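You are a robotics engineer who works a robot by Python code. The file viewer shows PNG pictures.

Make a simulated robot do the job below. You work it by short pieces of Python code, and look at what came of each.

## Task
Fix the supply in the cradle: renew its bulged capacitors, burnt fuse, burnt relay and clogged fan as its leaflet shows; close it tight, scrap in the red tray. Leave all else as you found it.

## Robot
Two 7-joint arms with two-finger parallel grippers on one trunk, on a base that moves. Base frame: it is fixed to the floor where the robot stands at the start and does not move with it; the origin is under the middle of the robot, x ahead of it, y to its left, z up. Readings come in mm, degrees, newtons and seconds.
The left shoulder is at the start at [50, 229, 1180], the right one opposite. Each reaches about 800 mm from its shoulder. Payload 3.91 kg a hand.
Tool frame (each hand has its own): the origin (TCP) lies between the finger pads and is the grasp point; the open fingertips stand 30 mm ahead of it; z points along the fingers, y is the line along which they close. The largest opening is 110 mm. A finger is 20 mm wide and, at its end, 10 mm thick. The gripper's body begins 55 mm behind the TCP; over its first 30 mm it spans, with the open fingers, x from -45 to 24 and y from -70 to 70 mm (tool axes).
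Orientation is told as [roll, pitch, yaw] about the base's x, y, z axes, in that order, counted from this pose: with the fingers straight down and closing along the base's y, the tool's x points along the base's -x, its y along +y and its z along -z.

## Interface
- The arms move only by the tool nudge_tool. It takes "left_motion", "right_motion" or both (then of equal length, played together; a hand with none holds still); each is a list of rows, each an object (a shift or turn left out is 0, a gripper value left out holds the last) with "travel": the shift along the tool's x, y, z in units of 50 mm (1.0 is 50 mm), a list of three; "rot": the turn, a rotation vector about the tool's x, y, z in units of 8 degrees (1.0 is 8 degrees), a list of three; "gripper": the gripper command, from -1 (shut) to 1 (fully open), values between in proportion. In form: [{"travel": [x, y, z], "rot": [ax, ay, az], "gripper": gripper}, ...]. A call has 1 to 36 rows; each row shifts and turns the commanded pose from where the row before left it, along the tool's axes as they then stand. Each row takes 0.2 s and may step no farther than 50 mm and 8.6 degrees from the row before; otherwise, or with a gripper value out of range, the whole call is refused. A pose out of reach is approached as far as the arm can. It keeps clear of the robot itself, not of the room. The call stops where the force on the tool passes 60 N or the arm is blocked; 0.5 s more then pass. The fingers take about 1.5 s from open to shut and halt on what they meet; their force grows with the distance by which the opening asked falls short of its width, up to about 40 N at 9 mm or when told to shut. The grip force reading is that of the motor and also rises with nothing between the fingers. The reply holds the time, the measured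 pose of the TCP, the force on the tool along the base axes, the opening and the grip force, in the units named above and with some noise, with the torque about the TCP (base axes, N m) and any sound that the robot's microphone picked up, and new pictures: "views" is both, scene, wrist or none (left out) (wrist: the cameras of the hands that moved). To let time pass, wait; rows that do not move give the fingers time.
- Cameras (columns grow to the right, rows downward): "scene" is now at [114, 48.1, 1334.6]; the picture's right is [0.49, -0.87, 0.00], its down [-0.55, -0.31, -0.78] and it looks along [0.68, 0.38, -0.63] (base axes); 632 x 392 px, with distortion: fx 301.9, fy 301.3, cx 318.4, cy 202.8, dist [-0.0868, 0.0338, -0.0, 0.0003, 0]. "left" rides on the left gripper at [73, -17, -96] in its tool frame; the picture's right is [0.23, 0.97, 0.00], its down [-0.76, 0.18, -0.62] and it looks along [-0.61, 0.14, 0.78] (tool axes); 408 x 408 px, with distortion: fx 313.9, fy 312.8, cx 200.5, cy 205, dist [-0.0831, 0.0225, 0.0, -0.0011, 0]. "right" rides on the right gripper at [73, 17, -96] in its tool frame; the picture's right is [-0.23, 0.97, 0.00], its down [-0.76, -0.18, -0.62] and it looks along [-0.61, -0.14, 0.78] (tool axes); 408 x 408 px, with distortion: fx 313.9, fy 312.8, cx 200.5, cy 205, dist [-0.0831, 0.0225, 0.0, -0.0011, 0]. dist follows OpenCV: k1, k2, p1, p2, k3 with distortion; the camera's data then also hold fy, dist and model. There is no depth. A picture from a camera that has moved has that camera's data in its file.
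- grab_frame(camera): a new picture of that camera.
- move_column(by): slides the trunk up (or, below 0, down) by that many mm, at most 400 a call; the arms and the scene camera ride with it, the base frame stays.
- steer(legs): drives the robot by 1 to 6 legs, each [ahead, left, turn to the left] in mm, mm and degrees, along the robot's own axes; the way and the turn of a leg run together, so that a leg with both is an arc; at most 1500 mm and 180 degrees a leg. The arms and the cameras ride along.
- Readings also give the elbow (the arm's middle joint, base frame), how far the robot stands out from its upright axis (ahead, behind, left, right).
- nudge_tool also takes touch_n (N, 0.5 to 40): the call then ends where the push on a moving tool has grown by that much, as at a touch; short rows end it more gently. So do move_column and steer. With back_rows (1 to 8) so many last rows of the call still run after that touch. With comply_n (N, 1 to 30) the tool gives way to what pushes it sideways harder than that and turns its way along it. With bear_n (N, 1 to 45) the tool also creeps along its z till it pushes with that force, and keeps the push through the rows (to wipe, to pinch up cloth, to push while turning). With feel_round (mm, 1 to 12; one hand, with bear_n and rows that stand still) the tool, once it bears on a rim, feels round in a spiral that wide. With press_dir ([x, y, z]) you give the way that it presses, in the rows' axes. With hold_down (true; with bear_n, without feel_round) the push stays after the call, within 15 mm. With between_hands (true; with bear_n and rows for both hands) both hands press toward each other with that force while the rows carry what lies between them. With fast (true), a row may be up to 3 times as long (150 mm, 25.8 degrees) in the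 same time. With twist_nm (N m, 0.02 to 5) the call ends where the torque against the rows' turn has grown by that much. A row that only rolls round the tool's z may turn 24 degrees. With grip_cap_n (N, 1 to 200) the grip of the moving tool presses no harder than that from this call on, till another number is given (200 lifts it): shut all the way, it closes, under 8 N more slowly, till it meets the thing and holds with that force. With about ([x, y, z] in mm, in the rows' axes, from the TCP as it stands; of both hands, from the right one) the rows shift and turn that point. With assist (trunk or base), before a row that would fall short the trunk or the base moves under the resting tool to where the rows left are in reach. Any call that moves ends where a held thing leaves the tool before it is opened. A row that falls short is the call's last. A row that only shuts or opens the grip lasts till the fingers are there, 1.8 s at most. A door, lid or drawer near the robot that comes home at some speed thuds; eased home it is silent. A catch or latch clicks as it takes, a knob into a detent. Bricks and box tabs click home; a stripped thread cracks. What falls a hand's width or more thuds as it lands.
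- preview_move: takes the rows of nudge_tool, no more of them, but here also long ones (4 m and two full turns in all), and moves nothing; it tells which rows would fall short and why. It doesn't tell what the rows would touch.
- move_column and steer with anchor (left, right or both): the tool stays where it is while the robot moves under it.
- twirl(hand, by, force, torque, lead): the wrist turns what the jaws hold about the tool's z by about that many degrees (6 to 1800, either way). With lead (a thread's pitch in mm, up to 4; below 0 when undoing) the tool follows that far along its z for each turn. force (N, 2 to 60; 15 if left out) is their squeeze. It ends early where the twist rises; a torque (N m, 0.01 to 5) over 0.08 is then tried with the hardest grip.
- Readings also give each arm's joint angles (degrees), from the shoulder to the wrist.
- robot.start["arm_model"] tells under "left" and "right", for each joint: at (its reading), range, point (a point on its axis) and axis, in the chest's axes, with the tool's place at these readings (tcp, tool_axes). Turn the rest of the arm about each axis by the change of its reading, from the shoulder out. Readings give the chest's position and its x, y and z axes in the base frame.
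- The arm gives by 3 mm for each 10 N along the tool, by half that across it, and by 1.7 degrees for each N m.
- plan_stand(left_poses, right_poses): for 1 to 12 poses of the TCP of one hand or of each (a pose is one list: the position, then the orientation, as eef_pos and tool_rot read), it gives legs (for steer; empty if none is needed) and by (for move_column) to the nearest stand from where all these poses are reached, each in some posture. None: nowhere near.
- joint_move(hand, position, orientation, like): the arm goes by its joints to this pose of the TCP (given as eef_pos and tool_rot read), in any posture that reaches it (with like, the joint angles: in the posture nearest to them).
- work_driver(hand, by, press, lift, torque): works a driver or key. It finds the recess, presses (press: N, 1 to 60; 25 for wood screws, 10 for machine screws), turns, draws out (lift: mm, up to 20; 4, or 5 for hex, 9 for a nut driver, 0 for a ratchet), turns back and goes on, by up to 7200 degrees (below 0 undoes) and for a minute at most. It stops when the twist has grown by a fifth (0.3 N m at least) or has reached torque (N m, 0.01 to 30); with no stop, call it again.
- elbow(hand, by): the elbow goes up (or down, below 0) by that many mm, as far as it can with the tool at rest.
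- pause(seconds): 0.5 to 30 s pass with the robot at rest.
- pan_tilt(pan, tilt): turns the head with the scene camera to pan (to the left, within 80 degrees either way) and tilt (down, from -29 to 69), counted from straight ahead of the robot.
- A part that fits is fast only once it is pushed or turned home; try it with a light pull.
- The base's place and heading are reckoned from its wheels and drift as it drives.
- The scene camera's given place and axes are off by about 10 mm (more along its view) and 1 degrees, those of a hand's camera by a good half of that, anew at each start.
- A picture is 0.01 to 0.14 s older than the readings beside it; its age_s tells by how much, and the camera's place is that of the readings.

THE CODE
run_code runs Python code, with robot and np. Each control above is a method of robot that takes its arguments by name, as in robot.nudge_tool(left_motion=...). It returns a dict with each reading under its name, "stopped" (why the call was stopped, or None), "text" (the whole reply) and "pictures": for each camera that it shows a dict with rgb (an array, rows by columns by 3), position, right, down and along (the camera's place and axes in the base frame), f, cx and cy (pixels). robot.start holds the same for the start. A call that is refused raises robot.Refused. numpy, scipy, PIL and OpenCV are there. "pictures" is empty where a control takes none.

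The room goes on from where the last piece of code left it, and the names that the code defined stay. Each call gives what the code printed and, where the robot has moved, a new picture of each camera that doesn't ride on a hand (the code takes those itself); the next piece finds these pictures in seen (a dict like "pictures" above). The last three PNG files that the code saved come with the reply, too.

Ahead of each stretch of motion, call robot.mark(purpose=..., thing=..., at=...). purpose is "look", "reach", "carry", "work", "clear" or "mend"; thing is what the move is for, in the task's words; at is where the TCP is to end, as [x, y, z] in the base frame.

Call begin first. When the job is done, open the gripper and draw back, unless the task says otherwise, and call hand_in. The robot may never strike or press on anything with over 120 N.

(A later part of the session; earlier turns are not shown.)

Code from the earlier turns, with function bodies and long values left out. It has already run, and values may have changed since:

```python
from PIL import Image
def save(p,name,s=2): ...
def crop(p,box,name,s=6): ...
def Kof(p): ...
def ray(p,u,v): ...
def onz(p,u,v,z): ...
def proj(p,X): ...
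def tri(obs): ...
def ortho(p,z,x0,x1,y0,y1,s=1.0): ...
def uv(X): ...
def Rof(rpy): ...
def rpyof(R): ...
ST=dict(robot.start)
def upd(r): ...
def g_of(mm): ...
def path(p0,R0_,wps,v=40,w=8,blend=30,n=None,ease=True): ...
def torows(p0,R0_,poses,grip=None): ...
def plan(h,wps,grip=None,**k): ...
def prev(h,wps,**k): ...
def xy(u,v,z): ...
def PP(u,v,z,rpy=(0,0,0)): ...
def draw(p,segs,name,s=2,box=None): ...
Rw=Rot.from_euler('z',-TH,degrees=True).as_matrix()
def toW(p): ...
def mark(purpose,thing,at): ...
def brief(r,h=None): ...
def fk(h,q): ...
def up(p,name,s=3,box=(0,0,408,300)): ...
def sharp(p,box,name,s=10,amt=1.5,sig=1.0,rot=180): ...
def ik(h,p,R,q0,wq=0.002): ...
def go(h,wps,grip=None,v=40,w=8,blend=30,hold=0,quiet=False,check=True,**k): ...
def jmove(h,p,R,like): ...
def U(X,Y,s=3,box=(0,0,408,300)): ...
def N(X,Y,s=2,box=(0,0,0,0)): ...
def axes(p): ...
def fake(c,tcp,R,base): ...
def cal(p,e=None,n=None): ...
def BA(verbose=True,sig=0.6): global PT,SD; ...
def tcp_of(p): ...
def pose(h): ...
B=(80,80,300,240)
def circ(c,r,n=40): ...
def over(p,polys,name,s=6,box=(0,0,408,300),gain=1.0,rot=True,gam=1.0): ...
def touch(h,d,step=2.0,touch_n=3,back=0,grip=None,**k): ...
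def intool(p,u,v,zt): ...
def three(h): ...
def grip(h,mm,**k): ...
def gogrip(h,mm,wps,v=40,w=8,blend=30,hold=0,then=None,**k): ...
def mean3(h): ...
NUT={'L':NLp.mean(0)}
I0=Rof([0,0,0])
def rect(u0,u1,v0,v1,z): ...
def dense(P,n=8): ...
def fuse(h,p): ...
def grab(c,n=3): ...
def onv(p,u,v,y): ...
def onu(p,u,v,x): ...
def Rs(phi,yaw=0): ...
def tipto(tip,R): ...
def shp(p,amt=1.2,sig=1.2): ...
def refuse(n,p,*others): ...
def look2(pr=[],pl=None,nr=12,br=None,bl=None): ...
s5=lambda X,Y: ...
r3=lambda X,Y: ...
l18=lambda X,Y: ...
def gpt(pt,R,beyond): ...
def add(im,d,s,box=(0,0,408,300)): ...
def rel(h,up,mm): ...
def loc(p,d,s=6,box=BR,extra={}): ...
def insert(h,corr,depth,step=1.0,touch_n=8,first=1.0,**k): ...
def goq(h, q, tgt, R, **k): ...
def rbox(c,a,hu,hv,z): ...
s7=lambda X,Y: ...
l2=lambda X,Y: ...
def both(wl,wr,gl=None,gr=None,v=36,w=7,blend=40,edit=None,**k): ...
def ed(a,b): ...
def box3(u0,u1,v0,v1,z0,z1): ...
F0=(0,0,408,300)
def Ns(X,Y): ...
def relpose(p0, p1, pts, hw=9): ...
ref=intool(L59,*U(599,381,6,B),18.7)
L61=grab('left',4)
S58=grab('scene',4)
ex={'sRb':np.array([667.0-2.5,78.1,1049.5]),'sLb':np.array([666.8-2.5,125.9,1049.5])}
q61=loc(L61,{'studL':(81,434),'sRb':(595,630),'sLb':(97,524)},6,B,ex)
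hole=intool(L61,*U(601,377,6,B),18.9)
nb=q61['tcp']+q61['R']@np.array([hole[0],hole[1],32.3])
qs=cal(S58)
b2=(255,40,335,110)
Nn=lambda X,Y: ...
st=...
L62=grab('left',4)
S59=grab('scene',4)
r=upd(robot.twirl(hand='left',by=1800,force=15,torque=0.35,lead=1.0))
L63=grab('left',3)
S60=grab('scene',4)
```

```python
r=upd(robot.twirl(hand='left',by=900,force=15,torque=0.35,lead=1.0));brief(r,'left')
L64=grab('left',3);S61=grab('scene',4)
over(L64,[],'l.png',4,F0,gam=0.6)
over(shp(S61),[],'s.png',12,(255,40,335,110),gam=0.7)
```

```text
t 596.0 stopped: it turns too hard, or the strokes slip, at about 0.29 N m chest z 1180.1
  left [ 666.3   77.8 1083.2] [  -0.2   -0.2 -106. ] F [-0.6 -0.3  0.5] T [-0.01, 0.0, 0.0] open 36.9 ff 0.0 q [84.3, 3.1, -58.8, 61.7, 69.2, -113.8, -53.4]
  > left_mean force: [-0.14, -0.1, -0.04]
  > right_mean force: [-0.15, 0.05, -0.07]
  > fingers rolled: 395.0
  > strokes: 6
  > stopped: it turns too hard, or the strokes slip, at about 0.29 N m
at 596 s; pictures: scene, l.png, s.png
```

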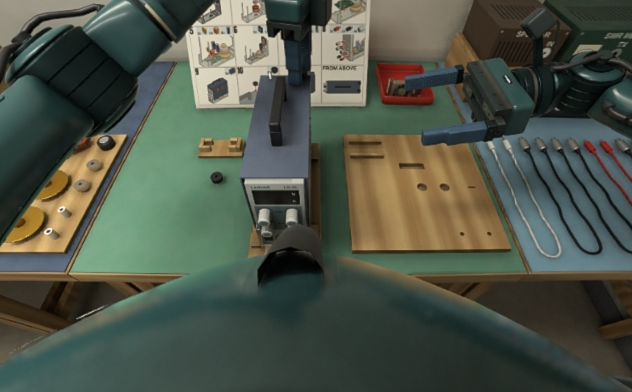

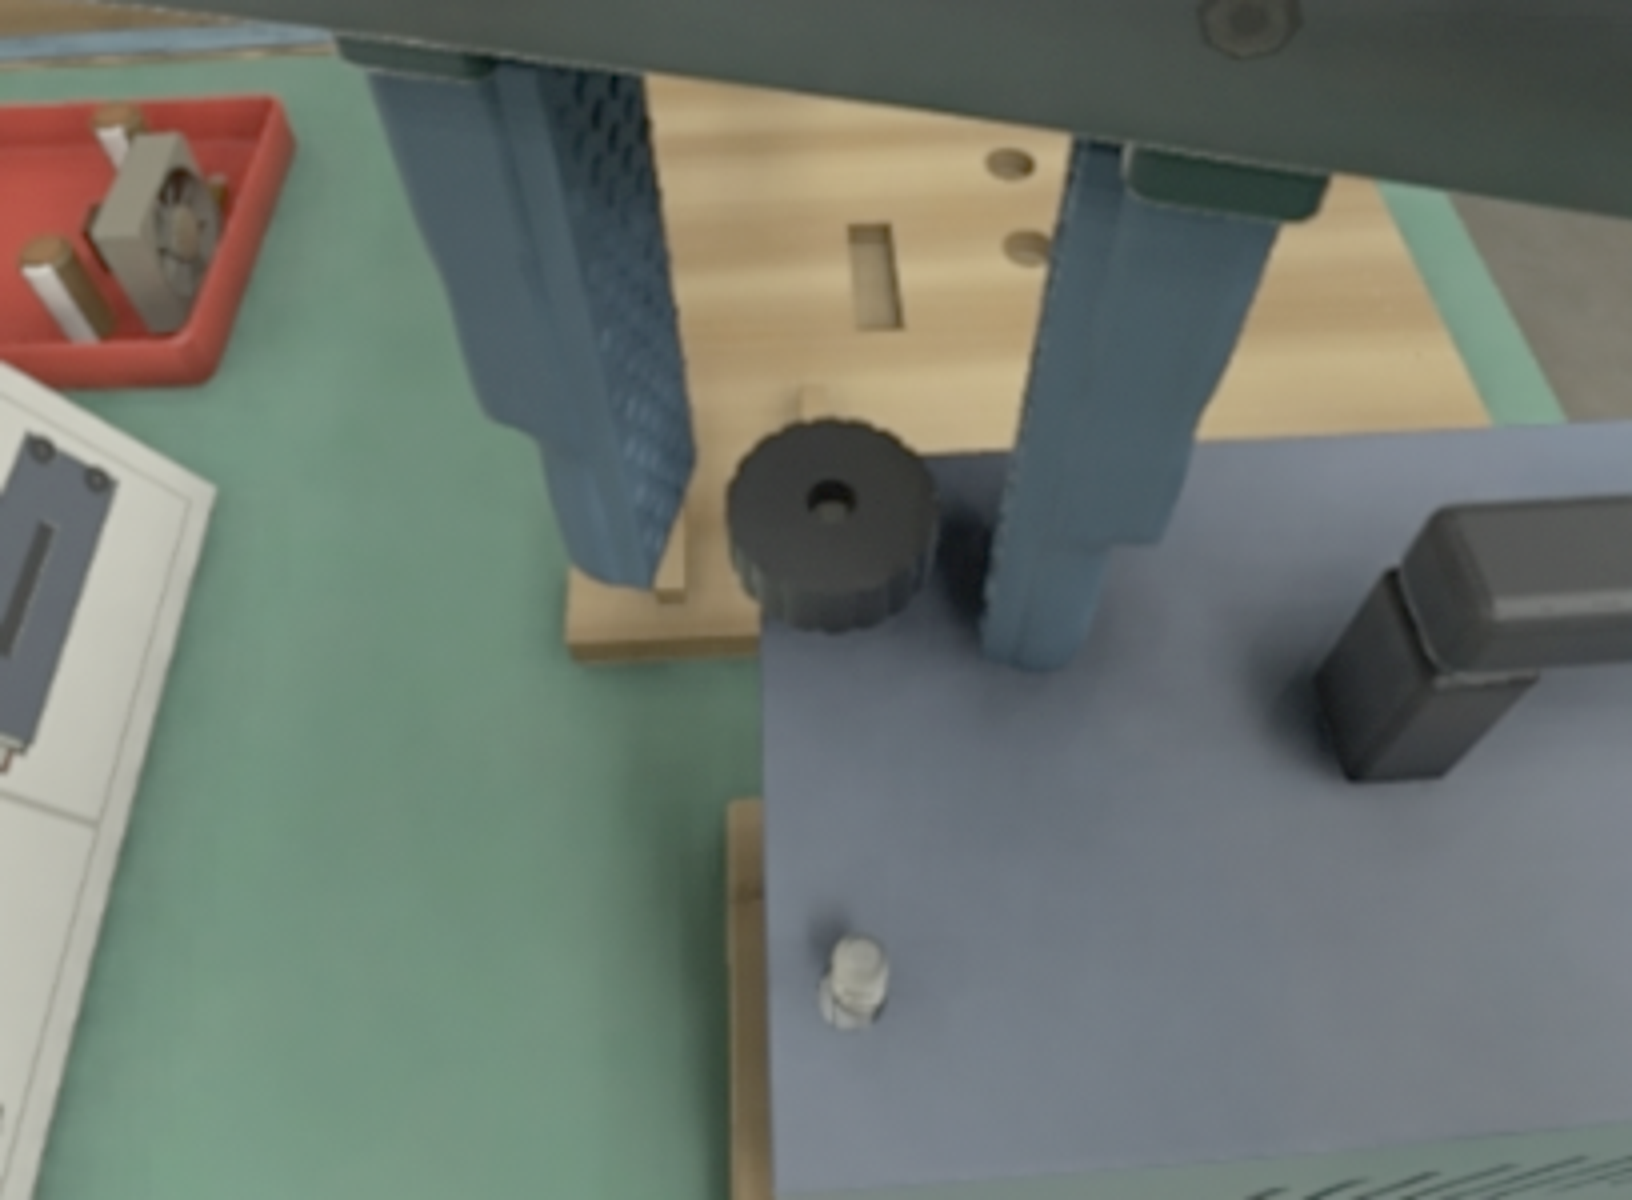

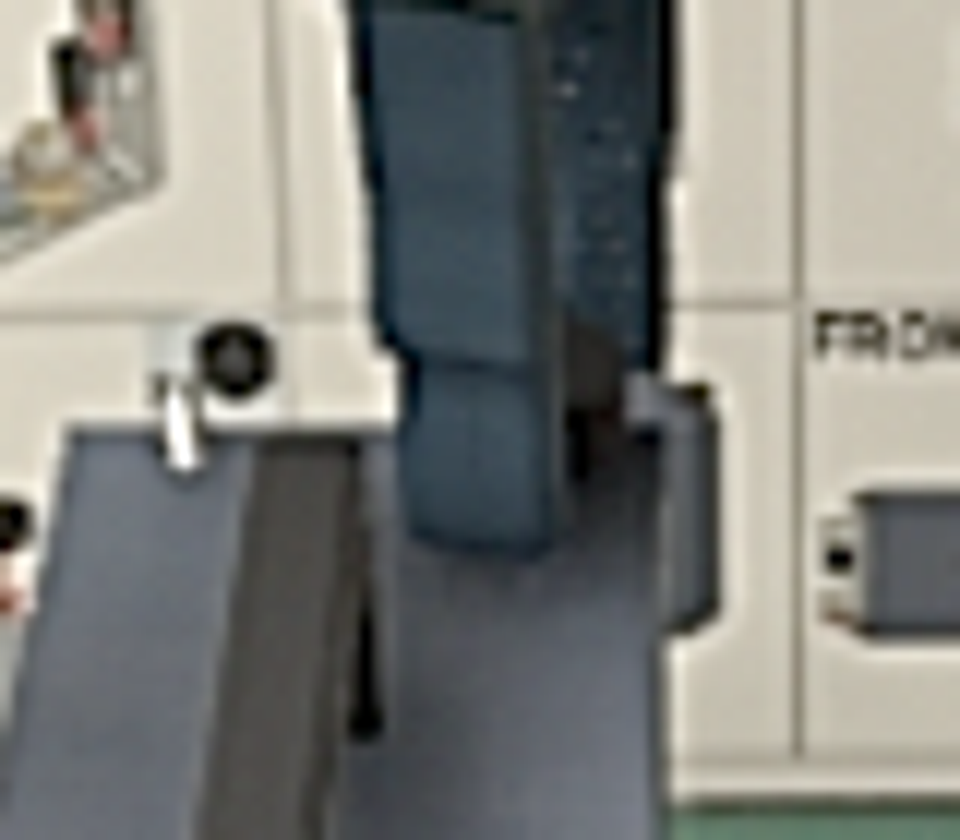

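```python
c=[]
for k,v in list(globals().items()):
    if isinstance(v,dict) and v.get('cam')=='left' and 'rgb' in v and k[0]=='L' and abs(v['tcp'][0]-667)<6 and v['tcp'][2]<1125:
        print(k,v['tcp'],rpyof(v['R']),v.get('open'));c.append(k)
ims=[]
for k in c:
    over(globals()[k],[],'t.png',5,(160,130,240,210),gam=0.6);im=Image.open('t.png').copy()
    from PIL import ImageDraw;ImageDraw.Draw(im).text((5,5),k,fill=(255,255,0));ims.append(im)
W_=Image.new('RGB',(400*4,400*((len(ims)+3)//4)))
for i,im in enumerate(ims):W_.paste(im,(400*(i%4),400*(i//4)))
W_.save('t.png')
```

```text
L7 [ 668.2  125.5 1103.3] [ 0.  -0.1  0.1] 35.6
L8 [ 668.2  126.3 1081.9] [ 0.1 -0.1  0.2] 35.6
L9 [ 666.9  125.  1082.8] [ 0.1 -0.3  0.6] 35.8
L10 [ 666.   125.5 1090.1] [ -0.2  -0.6 101.4] 23.2
L12 [ 665.8   79.3 1102.2] [-0.  -0.1 -0.2] 34.9
L13 [ 665.3   76.6 1081.8] [-0.1  0.1 -0.3] 34.9
L14 [ 667.2   78.4 1084.7] [  0.6   0.4 100.5] 37.1
L15 [ 666.6   78.6 1090.2] [  0.4   0.3 100.9] 23.4
L61 [ 665.1   77.5 1105.9] [-0.1 -0.3 -0.1] 23.2
L62 [ 666.1   77.9 1086.5] [-0.1 -0.3 -0.1] 23.1
L63 [ 666.2   77.9 1083.5] [  0.3  -0.3 159.9] 36.4
L64 [ 666.3   77.8 1083.2] [  -0.2   -0.2 -106. ] 36.9
at 596 s; pictures: t.png
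```

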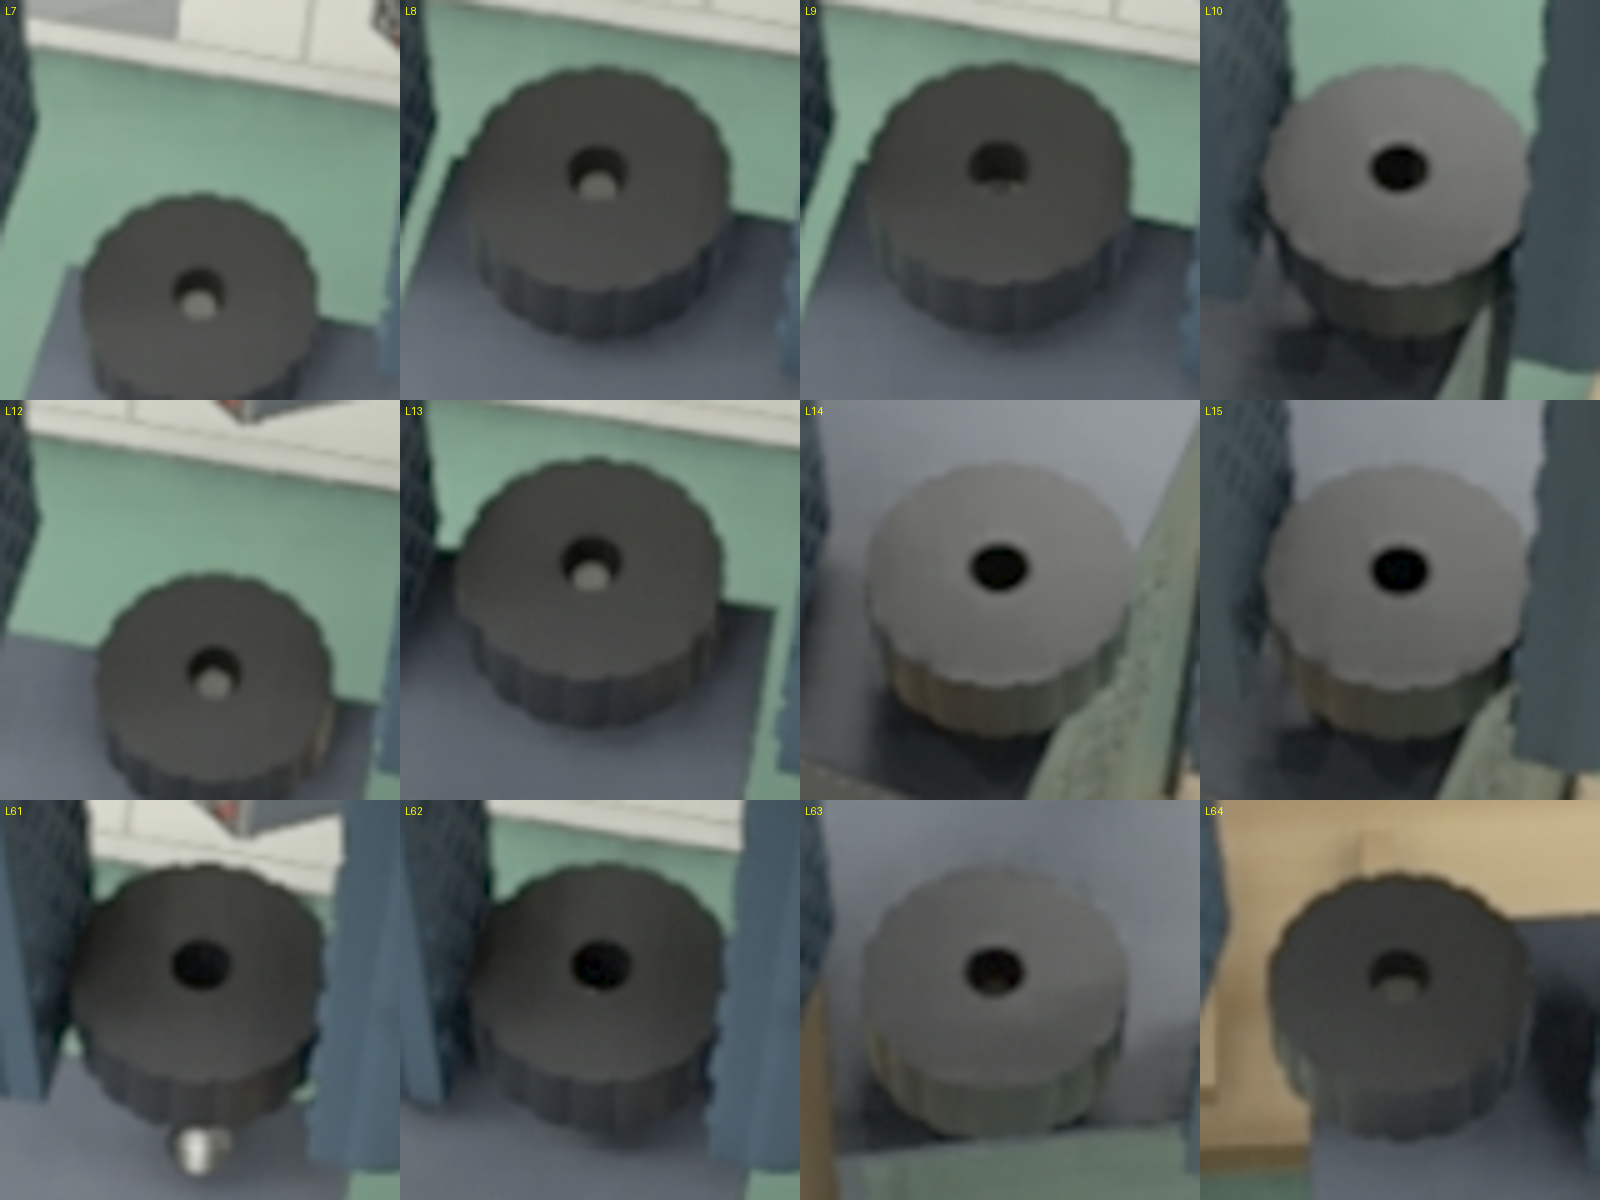

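```python
p,R=pose('left')
print('elbow',Rw@np.array(ST['left_elbow']))
wp=[(np.array([666.3,77.9,1126.]),R),(np.array([625,228,1128.]),Rof([0,0,-25])),(np.array([611.8,249.6,1010.]),I0),(np.array([611.6,249.6,922.]),I0)]
r=prev('left',wp,v=35,blend=20)
print(len(plan('left',wp,v=35,blend=20)))
```

```text
elbow [ 484.5  290.9 1161.3]
every row is in reach
18
at 596 s; pictures: scene
```

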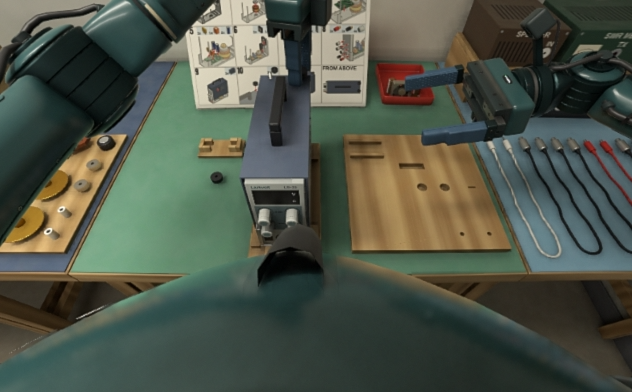

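```python
mark('reach','thumb nut (left stud)',NUT['L'])
r=go('left',wp,v=35,blend=20,hold=1)
print('elbow',Rw@np.array(ST['left_elbow']))
L65=grab('left',3)
print(three('left'))
over(L65,[circ(PT['tabL'],11.75),[PT['tabL']]] ,'l.png',6,B,gam=0.7)
```

```text
t 600.1 stopped: None chest z 1180.2
  left [613.4 248.5 921.8] [ 0.  -0.1  0. ] F [-0.  -0.4 -0.4] T [0.02, -0.04, -0.01] open 36.9 ff 0.0 q [82.8, 41.1, -92.3, 94.0, 84.0, -83.3, 53.4]
  > left joints allow a turn about the tool's z of: [220.0, -120.0]
elbow [ 420.5  475.7 1150.3]
[[613.9 248.8 922.5]
 [613.4 248.5 921.8]
 [612.9 249.2 921.9]]
at 600 s; pictures: scene, l.png
```

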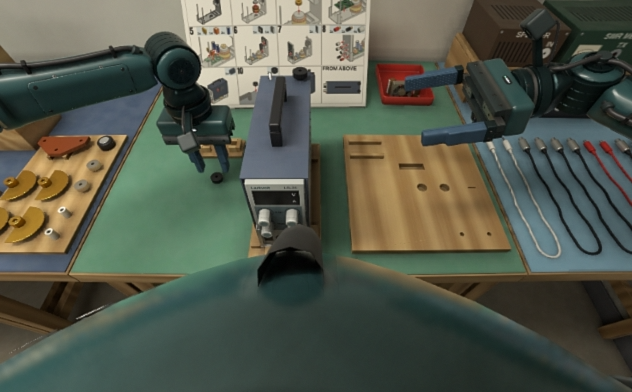

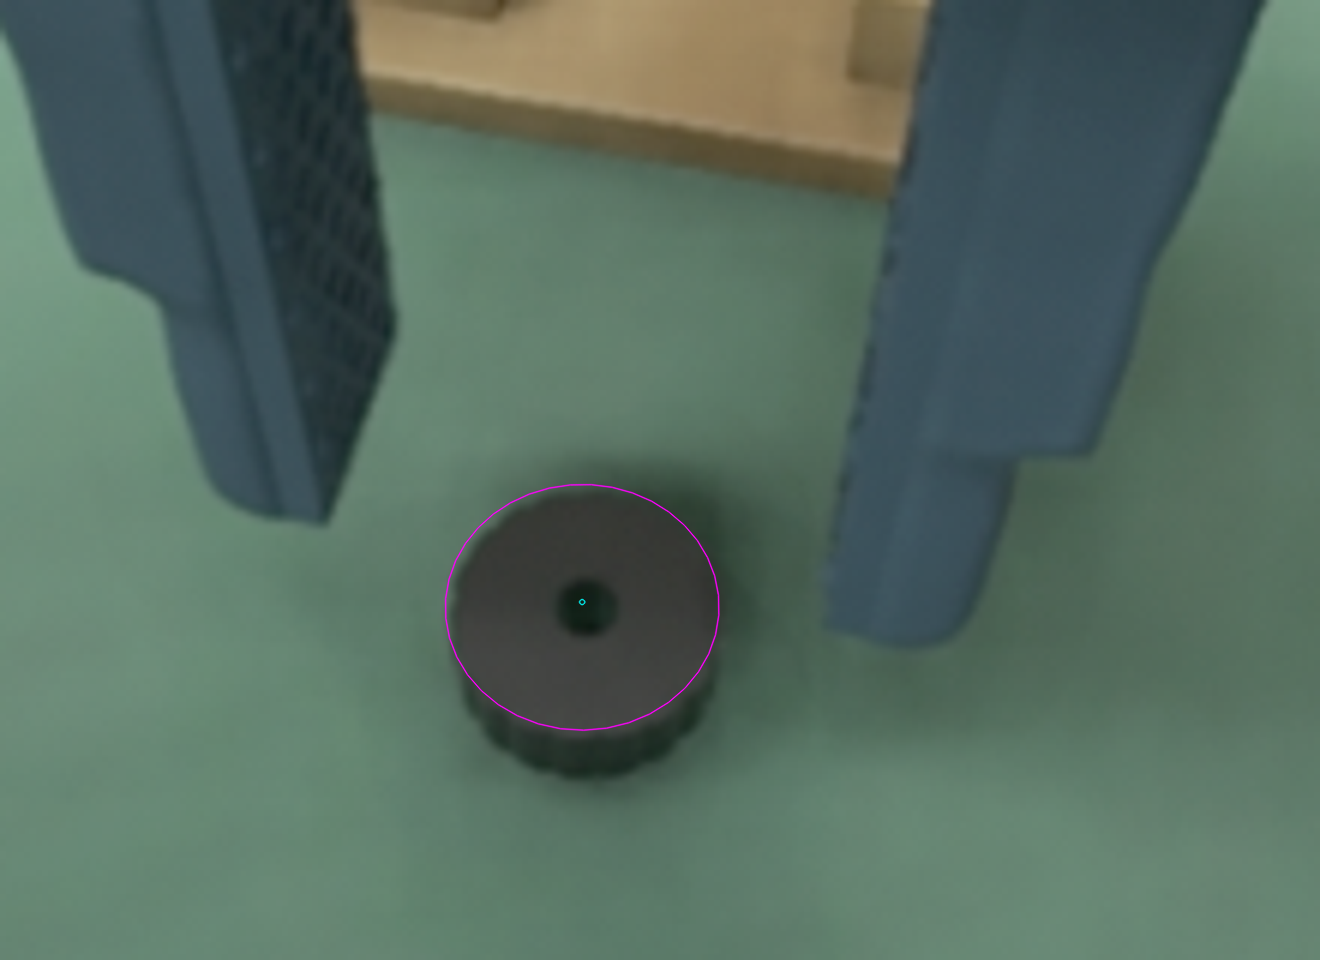

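```python
X=onz(cal(L65),*U(587,607,6,B),872.6);print(X)
d=np.array([X[0]+0.0,X[1]-0.2,891.5])-L65['tcp'];print(d)
p,R=pose('left')
r=go('left',[(p+d,I0)],v=15,hold=1)
L66=grab('left',3)
over(L66,[[L66['tcp']+L66['R']@ref]],'l.png',6,B,gam=0.6)
```

```text
[611.  249.  872.6]
[ -2.4   0.3 -30.3]
t 601.2 stopped: None chest z 1180.1
  left [610.8 249.3 891.1] [ 0.  -0.2  0. ] F [-0.7 -1.  -0.3] T [-0.01, -0.03, 0.03] open 36.9 ff 0.1 q [79.6, 40.8, -93.4, 93.1, 81.3, -80.2, 53.3]
  > left joints allow a turn about the tool's z of: [220.0, -120.0]
at 601 s; pictures: scene, l.png
```

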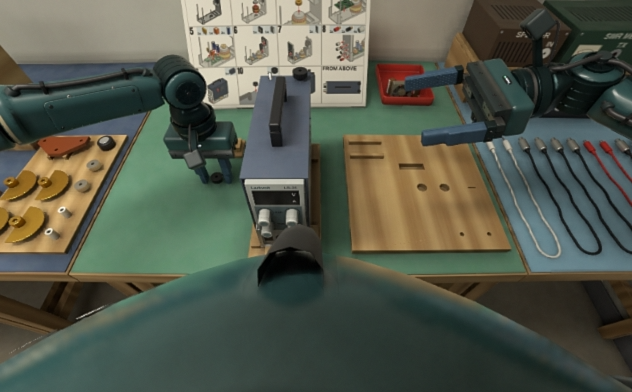

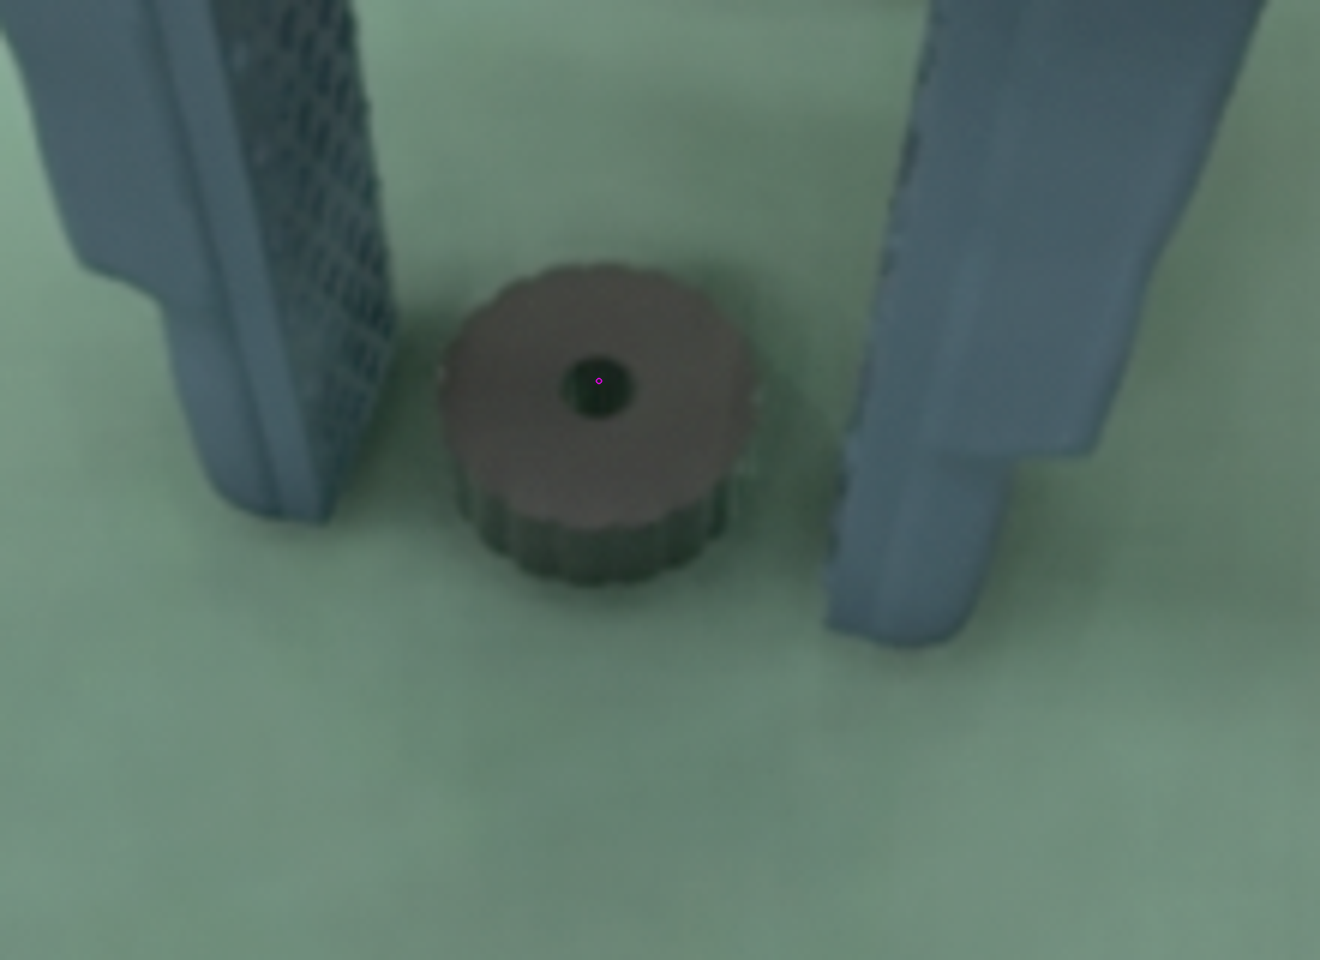

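```python
r=grip('left',0,grip_cap_n=20);brief(r,'left')
mark('carry','thumb nut (left stud)',(666.6,125.8,1087))
r=go('left',[(np.array([612,250,990.]),I0),(np.array([635,225,1122.]),I0),(np.array([667.2,126.0,1126.]),I0),(np.array([667.2,126.0,1106.]),I0)],v=40,blend=25,hold=2)
L67=grab('left',4);S62=grab('scene',4)
print(three('left'))
over(L67,st+[[PT['covBL']],[L67['tcp']+L67['R']@ref],[PT['nutR']]],'l.png',6,(60,80,300,260),gam=0.7)
over(shp(S62),[],'s.png',12,(245,40,325,110),gam=0.7)
```

```text
t 602.4 stopped: None chest z 1180.2
  left [610.5 249.9 892.2] [0.  0.1 0. ] F [-0.3 -0.9  2.9] T [0.01, -0.01, -0.01] open 23.2 ff 17.8 q [79.6, 40.7, -93.2, 92.9, 81.6, -80.6, 53.2]
  > left_mean force: [-0.22, 0.19, 1.11]
  > right_mean force: [0.21, 0.01, 0.02]
  > left joints allow a turn about the tool's z of: [220.0, -120.0]
t 605.1 stopped: None chest z 1179.2
  left [ 666.8  126.3 1106.5] [-0.1  0.  -0. ] F [ 0.9 -0.5  0.1] T [0.01, -0.03, 0.0] open 23.2 ff 17.0 q [100.3, 15.0, -84.5, 66.9, 96.1, -101.3, 52.9]
  > left_mean force: [0.07, -0.39, -0.33]
  > right_mean force: [0.03, -0.15, -0.11]
  > left joints allow a turn about the tool's z of: [220.0, -120.0]
[[ 666.9  127.7 1106.3]
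 [ 666.8  126.3 1106.5]
 [ 666.9  126.4 1106.6]]
at 605 s; pictures: scene, l.png, s.png
```

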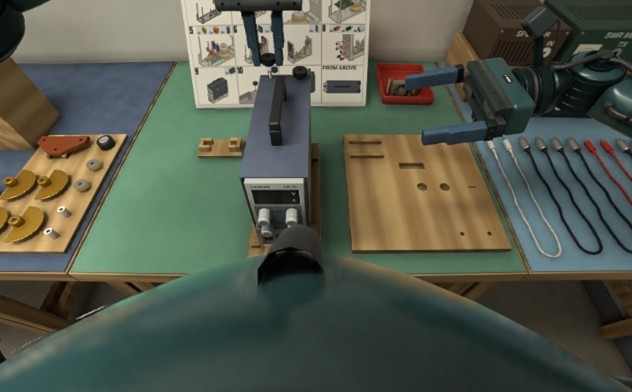

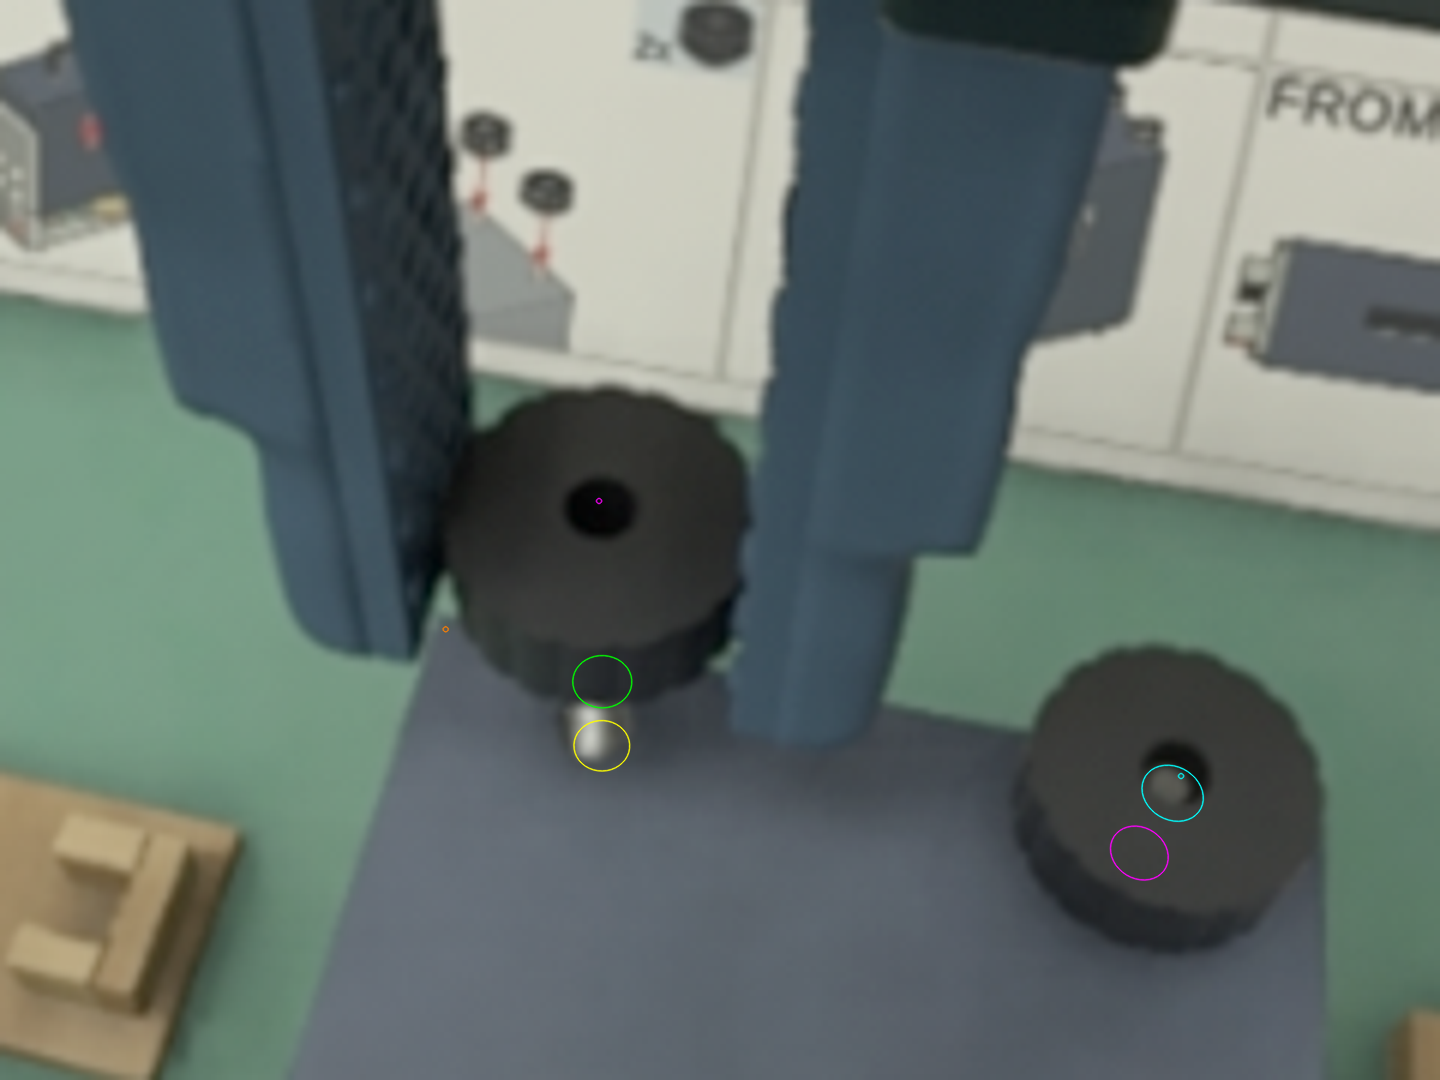

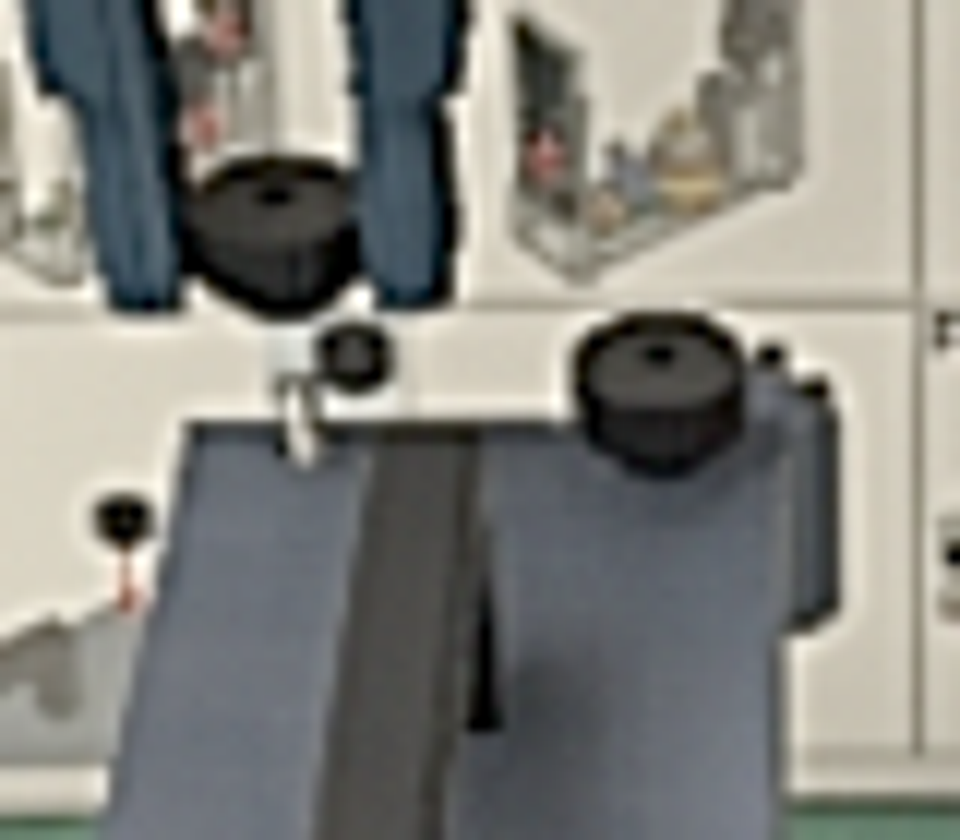

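```python
r=insert('left',(0.5,0.1),22,step=1.5,touch_n=4,first=5.0)
L68=grab('left',4);S63=grab('scene',4)
print(three('left'))
over(L68,st+[[L68['tcp']+L68['R']@ref]],'l.png',6,(60,80,300,260),gam=0.6)
over(shp(S63),[],'s.png',12,(245,40,325,110),gam=0.7)
```

```text
t 608.5 stopped: stopped in row 14 (left hand): the force on the tool changed by as much as was asked; the commanded pose now lies on the row's line, as far along as the tool got chest z 1178.5
  left [ 666.7  125.3 1087.4] [0.  0.1 0. ] F [-3.4 -0.4  1.1] T [-0.01, 0.08, 0.02] open 23.2 ff 17.2 q [99.4, 15.5, -86.6, 67.9, 96.4, -99.0, 53.2]
  > left joints allow a turn about the tool's z of: [220.0, -120.0]
  > stopped in row 14 (left hand): the force on the tool changed by as much as was asked; the commanded pose now lies on the row's line, as far along as the tool got
[[ 666.8  125.7 1087.3]
 [ 666.7  125.3 1087.4]
 [ 666.4  126.2 1087.8]]
at 609 s; pictures: scene, l.png, s.png
```

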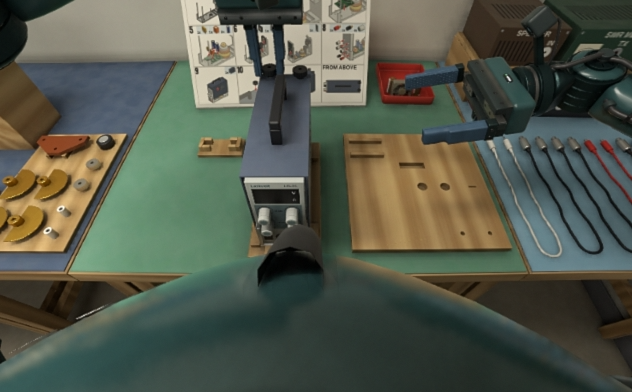

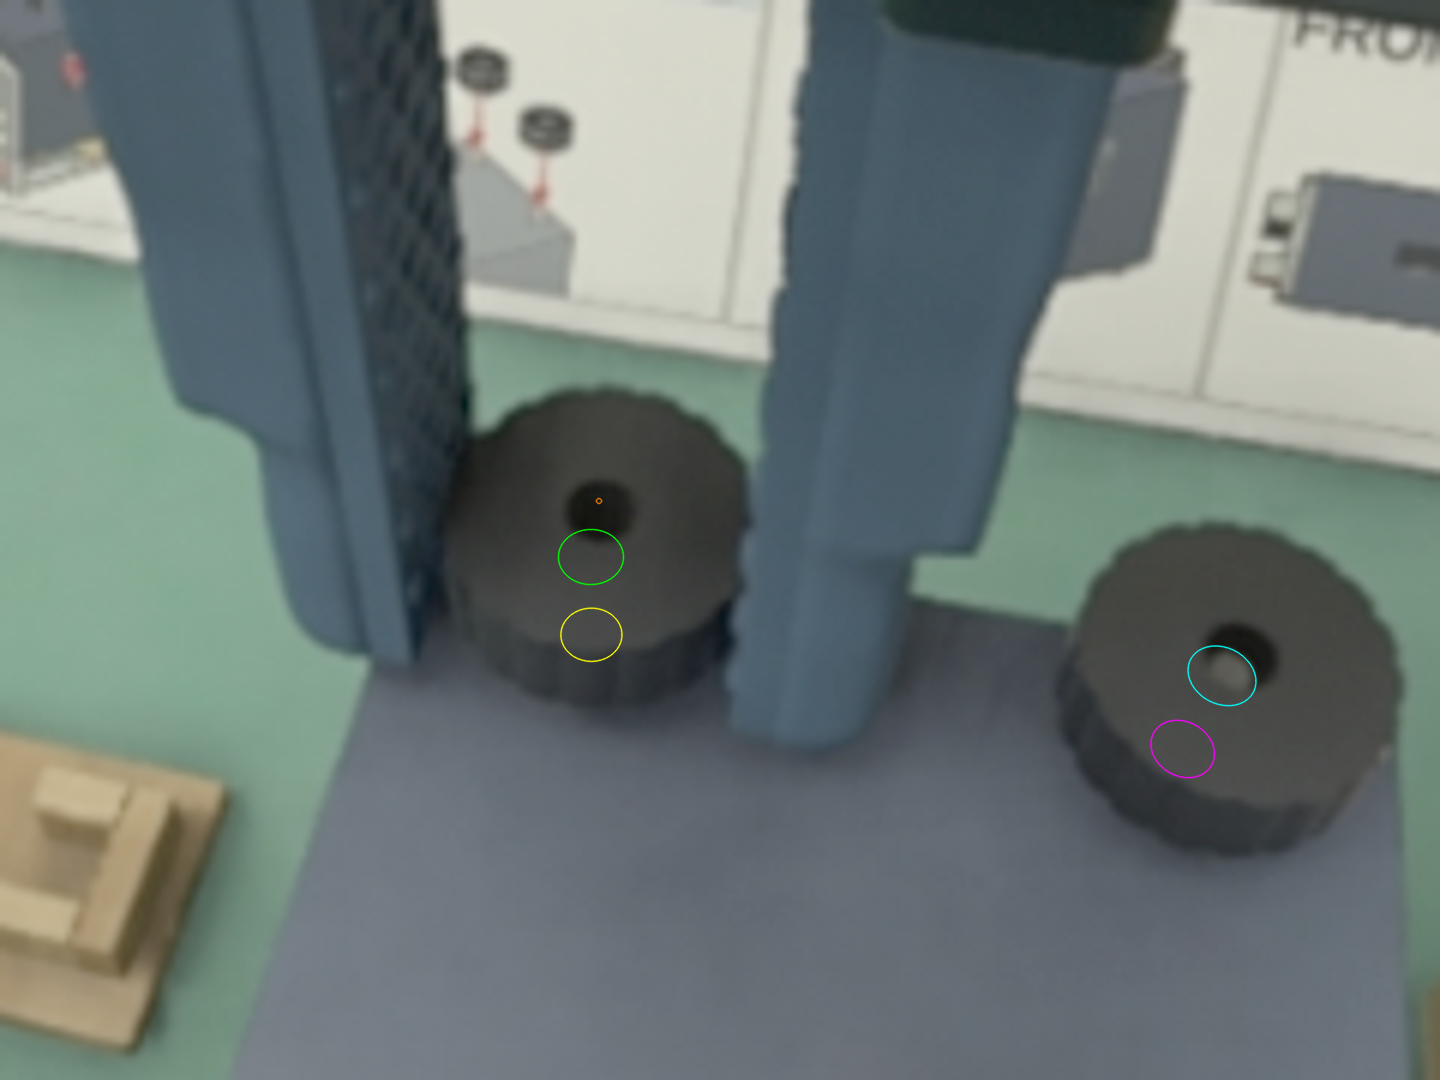

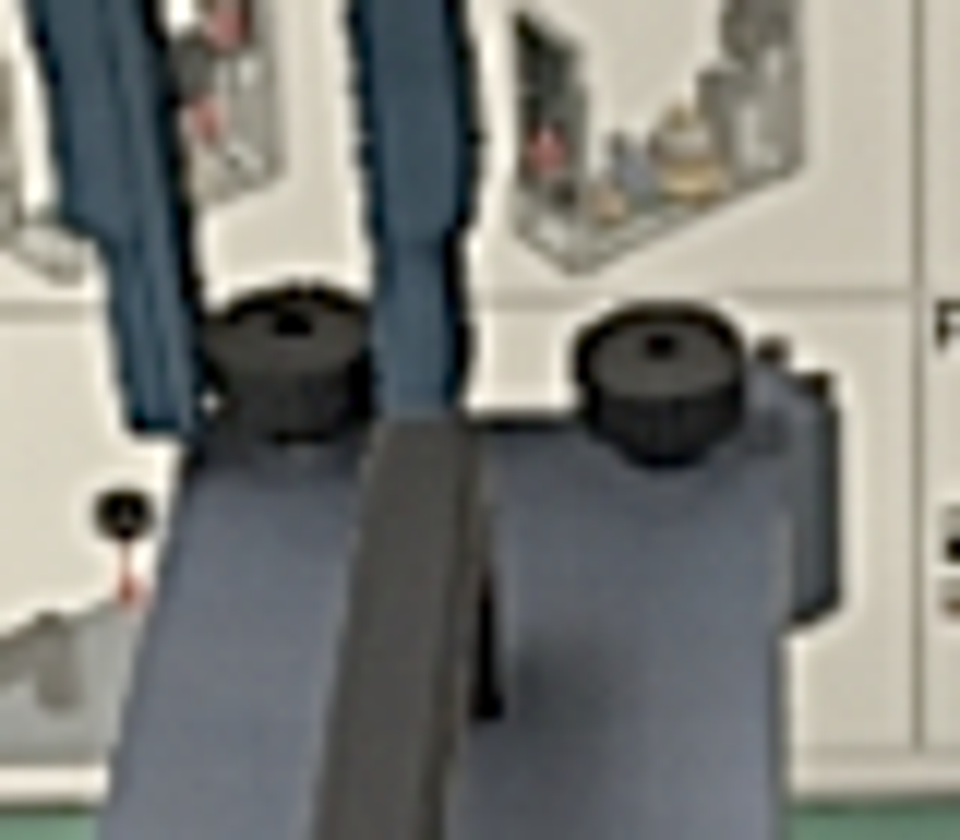

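```python
mark('work','thumb nut (left stud)',(666.6,125.8,1083))
r=upd(robot.twirl(hand='left',by=1800,force=15,torque=0.35,lead=1.0));brief(r,'left')
L69=grab('left',3);S64=grab('scene',4)
over(L69,[],'l.png',4,F0,gam=0.6)
over(shp(S64),[],'s.png',12,(245,40,325,110),gam=0.7)
```

```text
t 668.6 stopped: None chest z 1174.2
  left [ 667.   126.1 1086.2] [ -0.7  -0.3 159. ] F [ 0.2 -0.4 -0.2] T [-0.02, -0.0, 0.02] open 36.4 ff 0.1 q [86.7, 11.6, -63.1, 67.5, 75.7, -113.3, -148.8]
  > left_mean force: [0.06, 0.2, 0.04]
  > right_mean force: [-0.15, -0.01, -0.01]
  > fingers rolled: 1100.0
  > strokes: 7
at 669 s; pictures: scene, l.png, s.png
```

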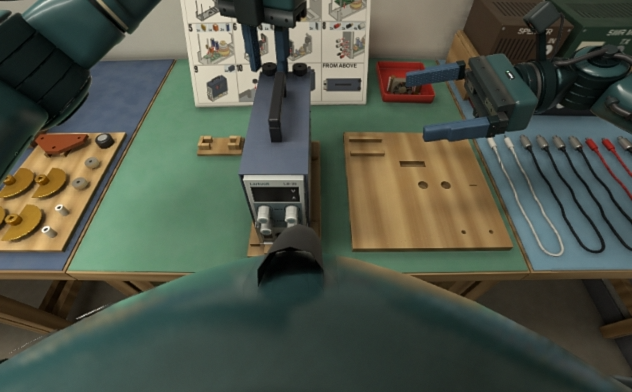

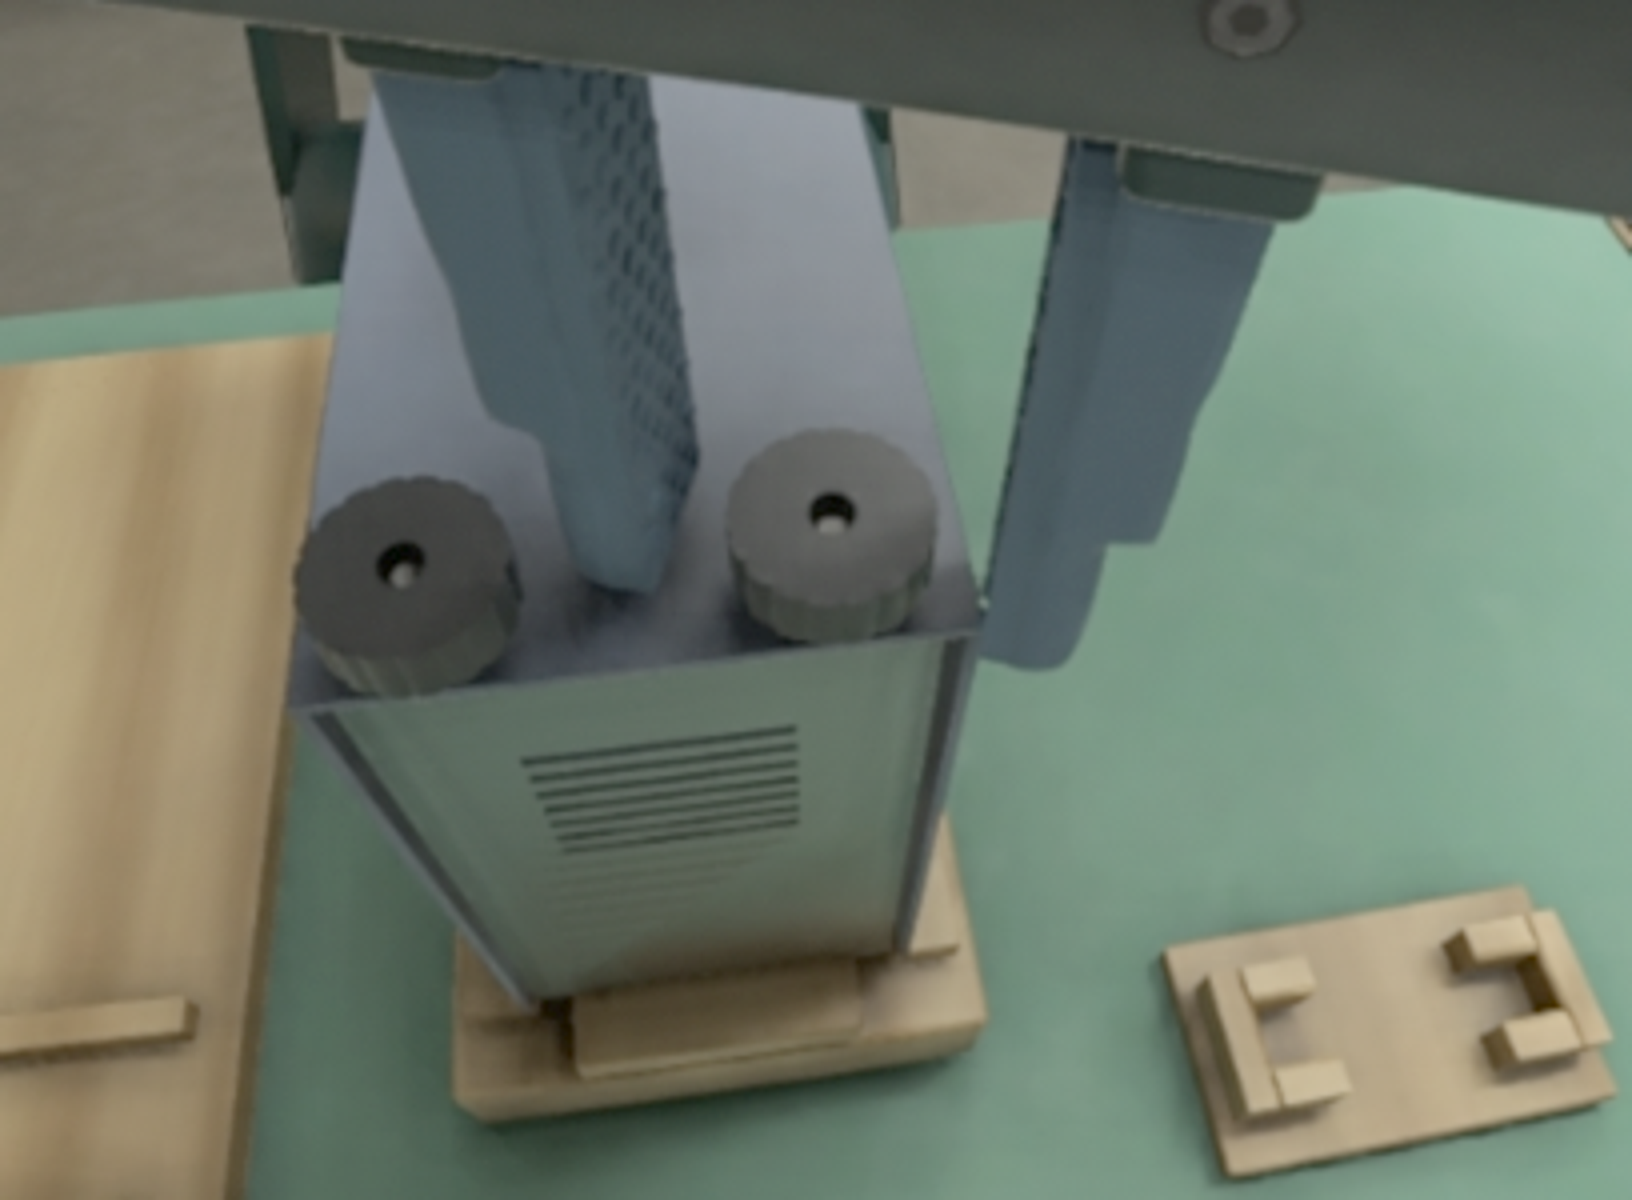

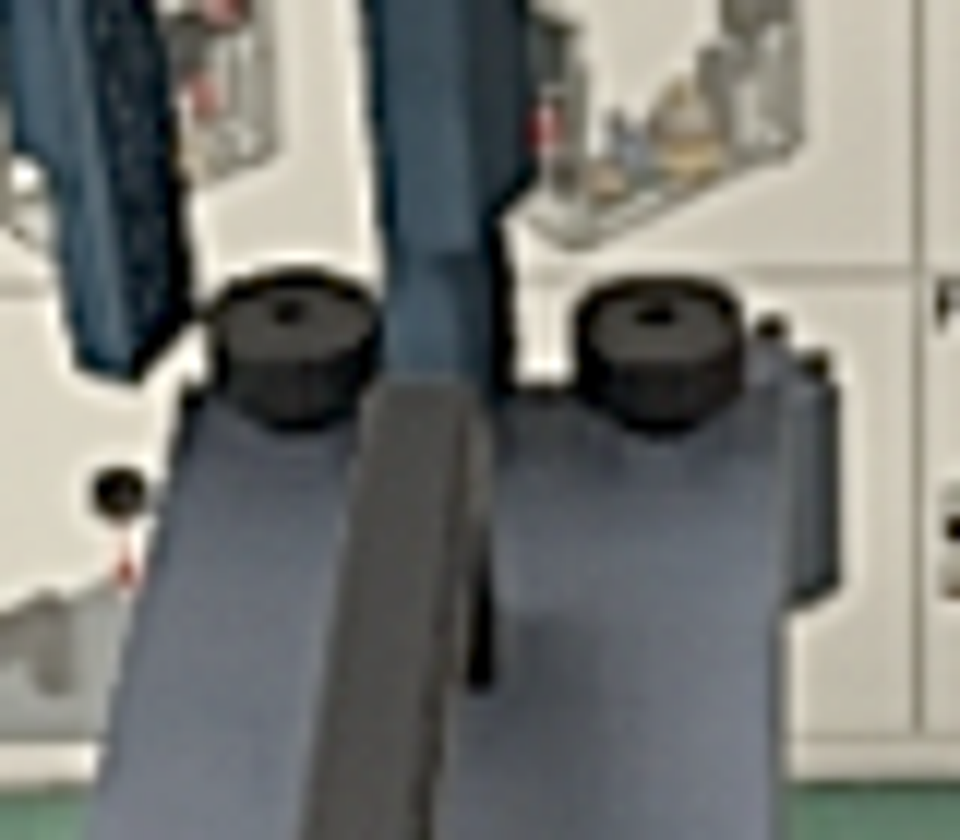

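```python
r=upd(robot.twirl(hand='left',by=900,force=15,torque=0.35,lead=1.0));brief(r,'left')
L70=grab('left',3);S65=grab('scene',4)
over(L70,[],'l.png',4,F0,gam=0.6)
over(shp(S65),[],'s.png',12,(245,40,325,110),gam=0.7)
```

```text
t 722.0 stopped: it turns too hard, or the strokes slip, at about 0.33 N m chest z 1174.2
  left [ 667.2  124.9 1084.8] [  0.5   0.5 -67.7] F [0.5 0.3 0.6] T [0.01, -0.03, -0.01] open 36.7 ff 0.0 q [84.2, 10.5, -58.8, 67.9, 71.3, -115.5, -16.2]
  > left_mean force: [0.1, 0.02, 0.07]
  > right_mean force: [-0.14, -0.1, 0.11]
  > fingers rolled: 388.0
  > strokes: 6
  > stopped: it turns too hard, or the strokes slip, at about 0.33 N m
at 722 s; pictures: scene, l.png, s.png
```

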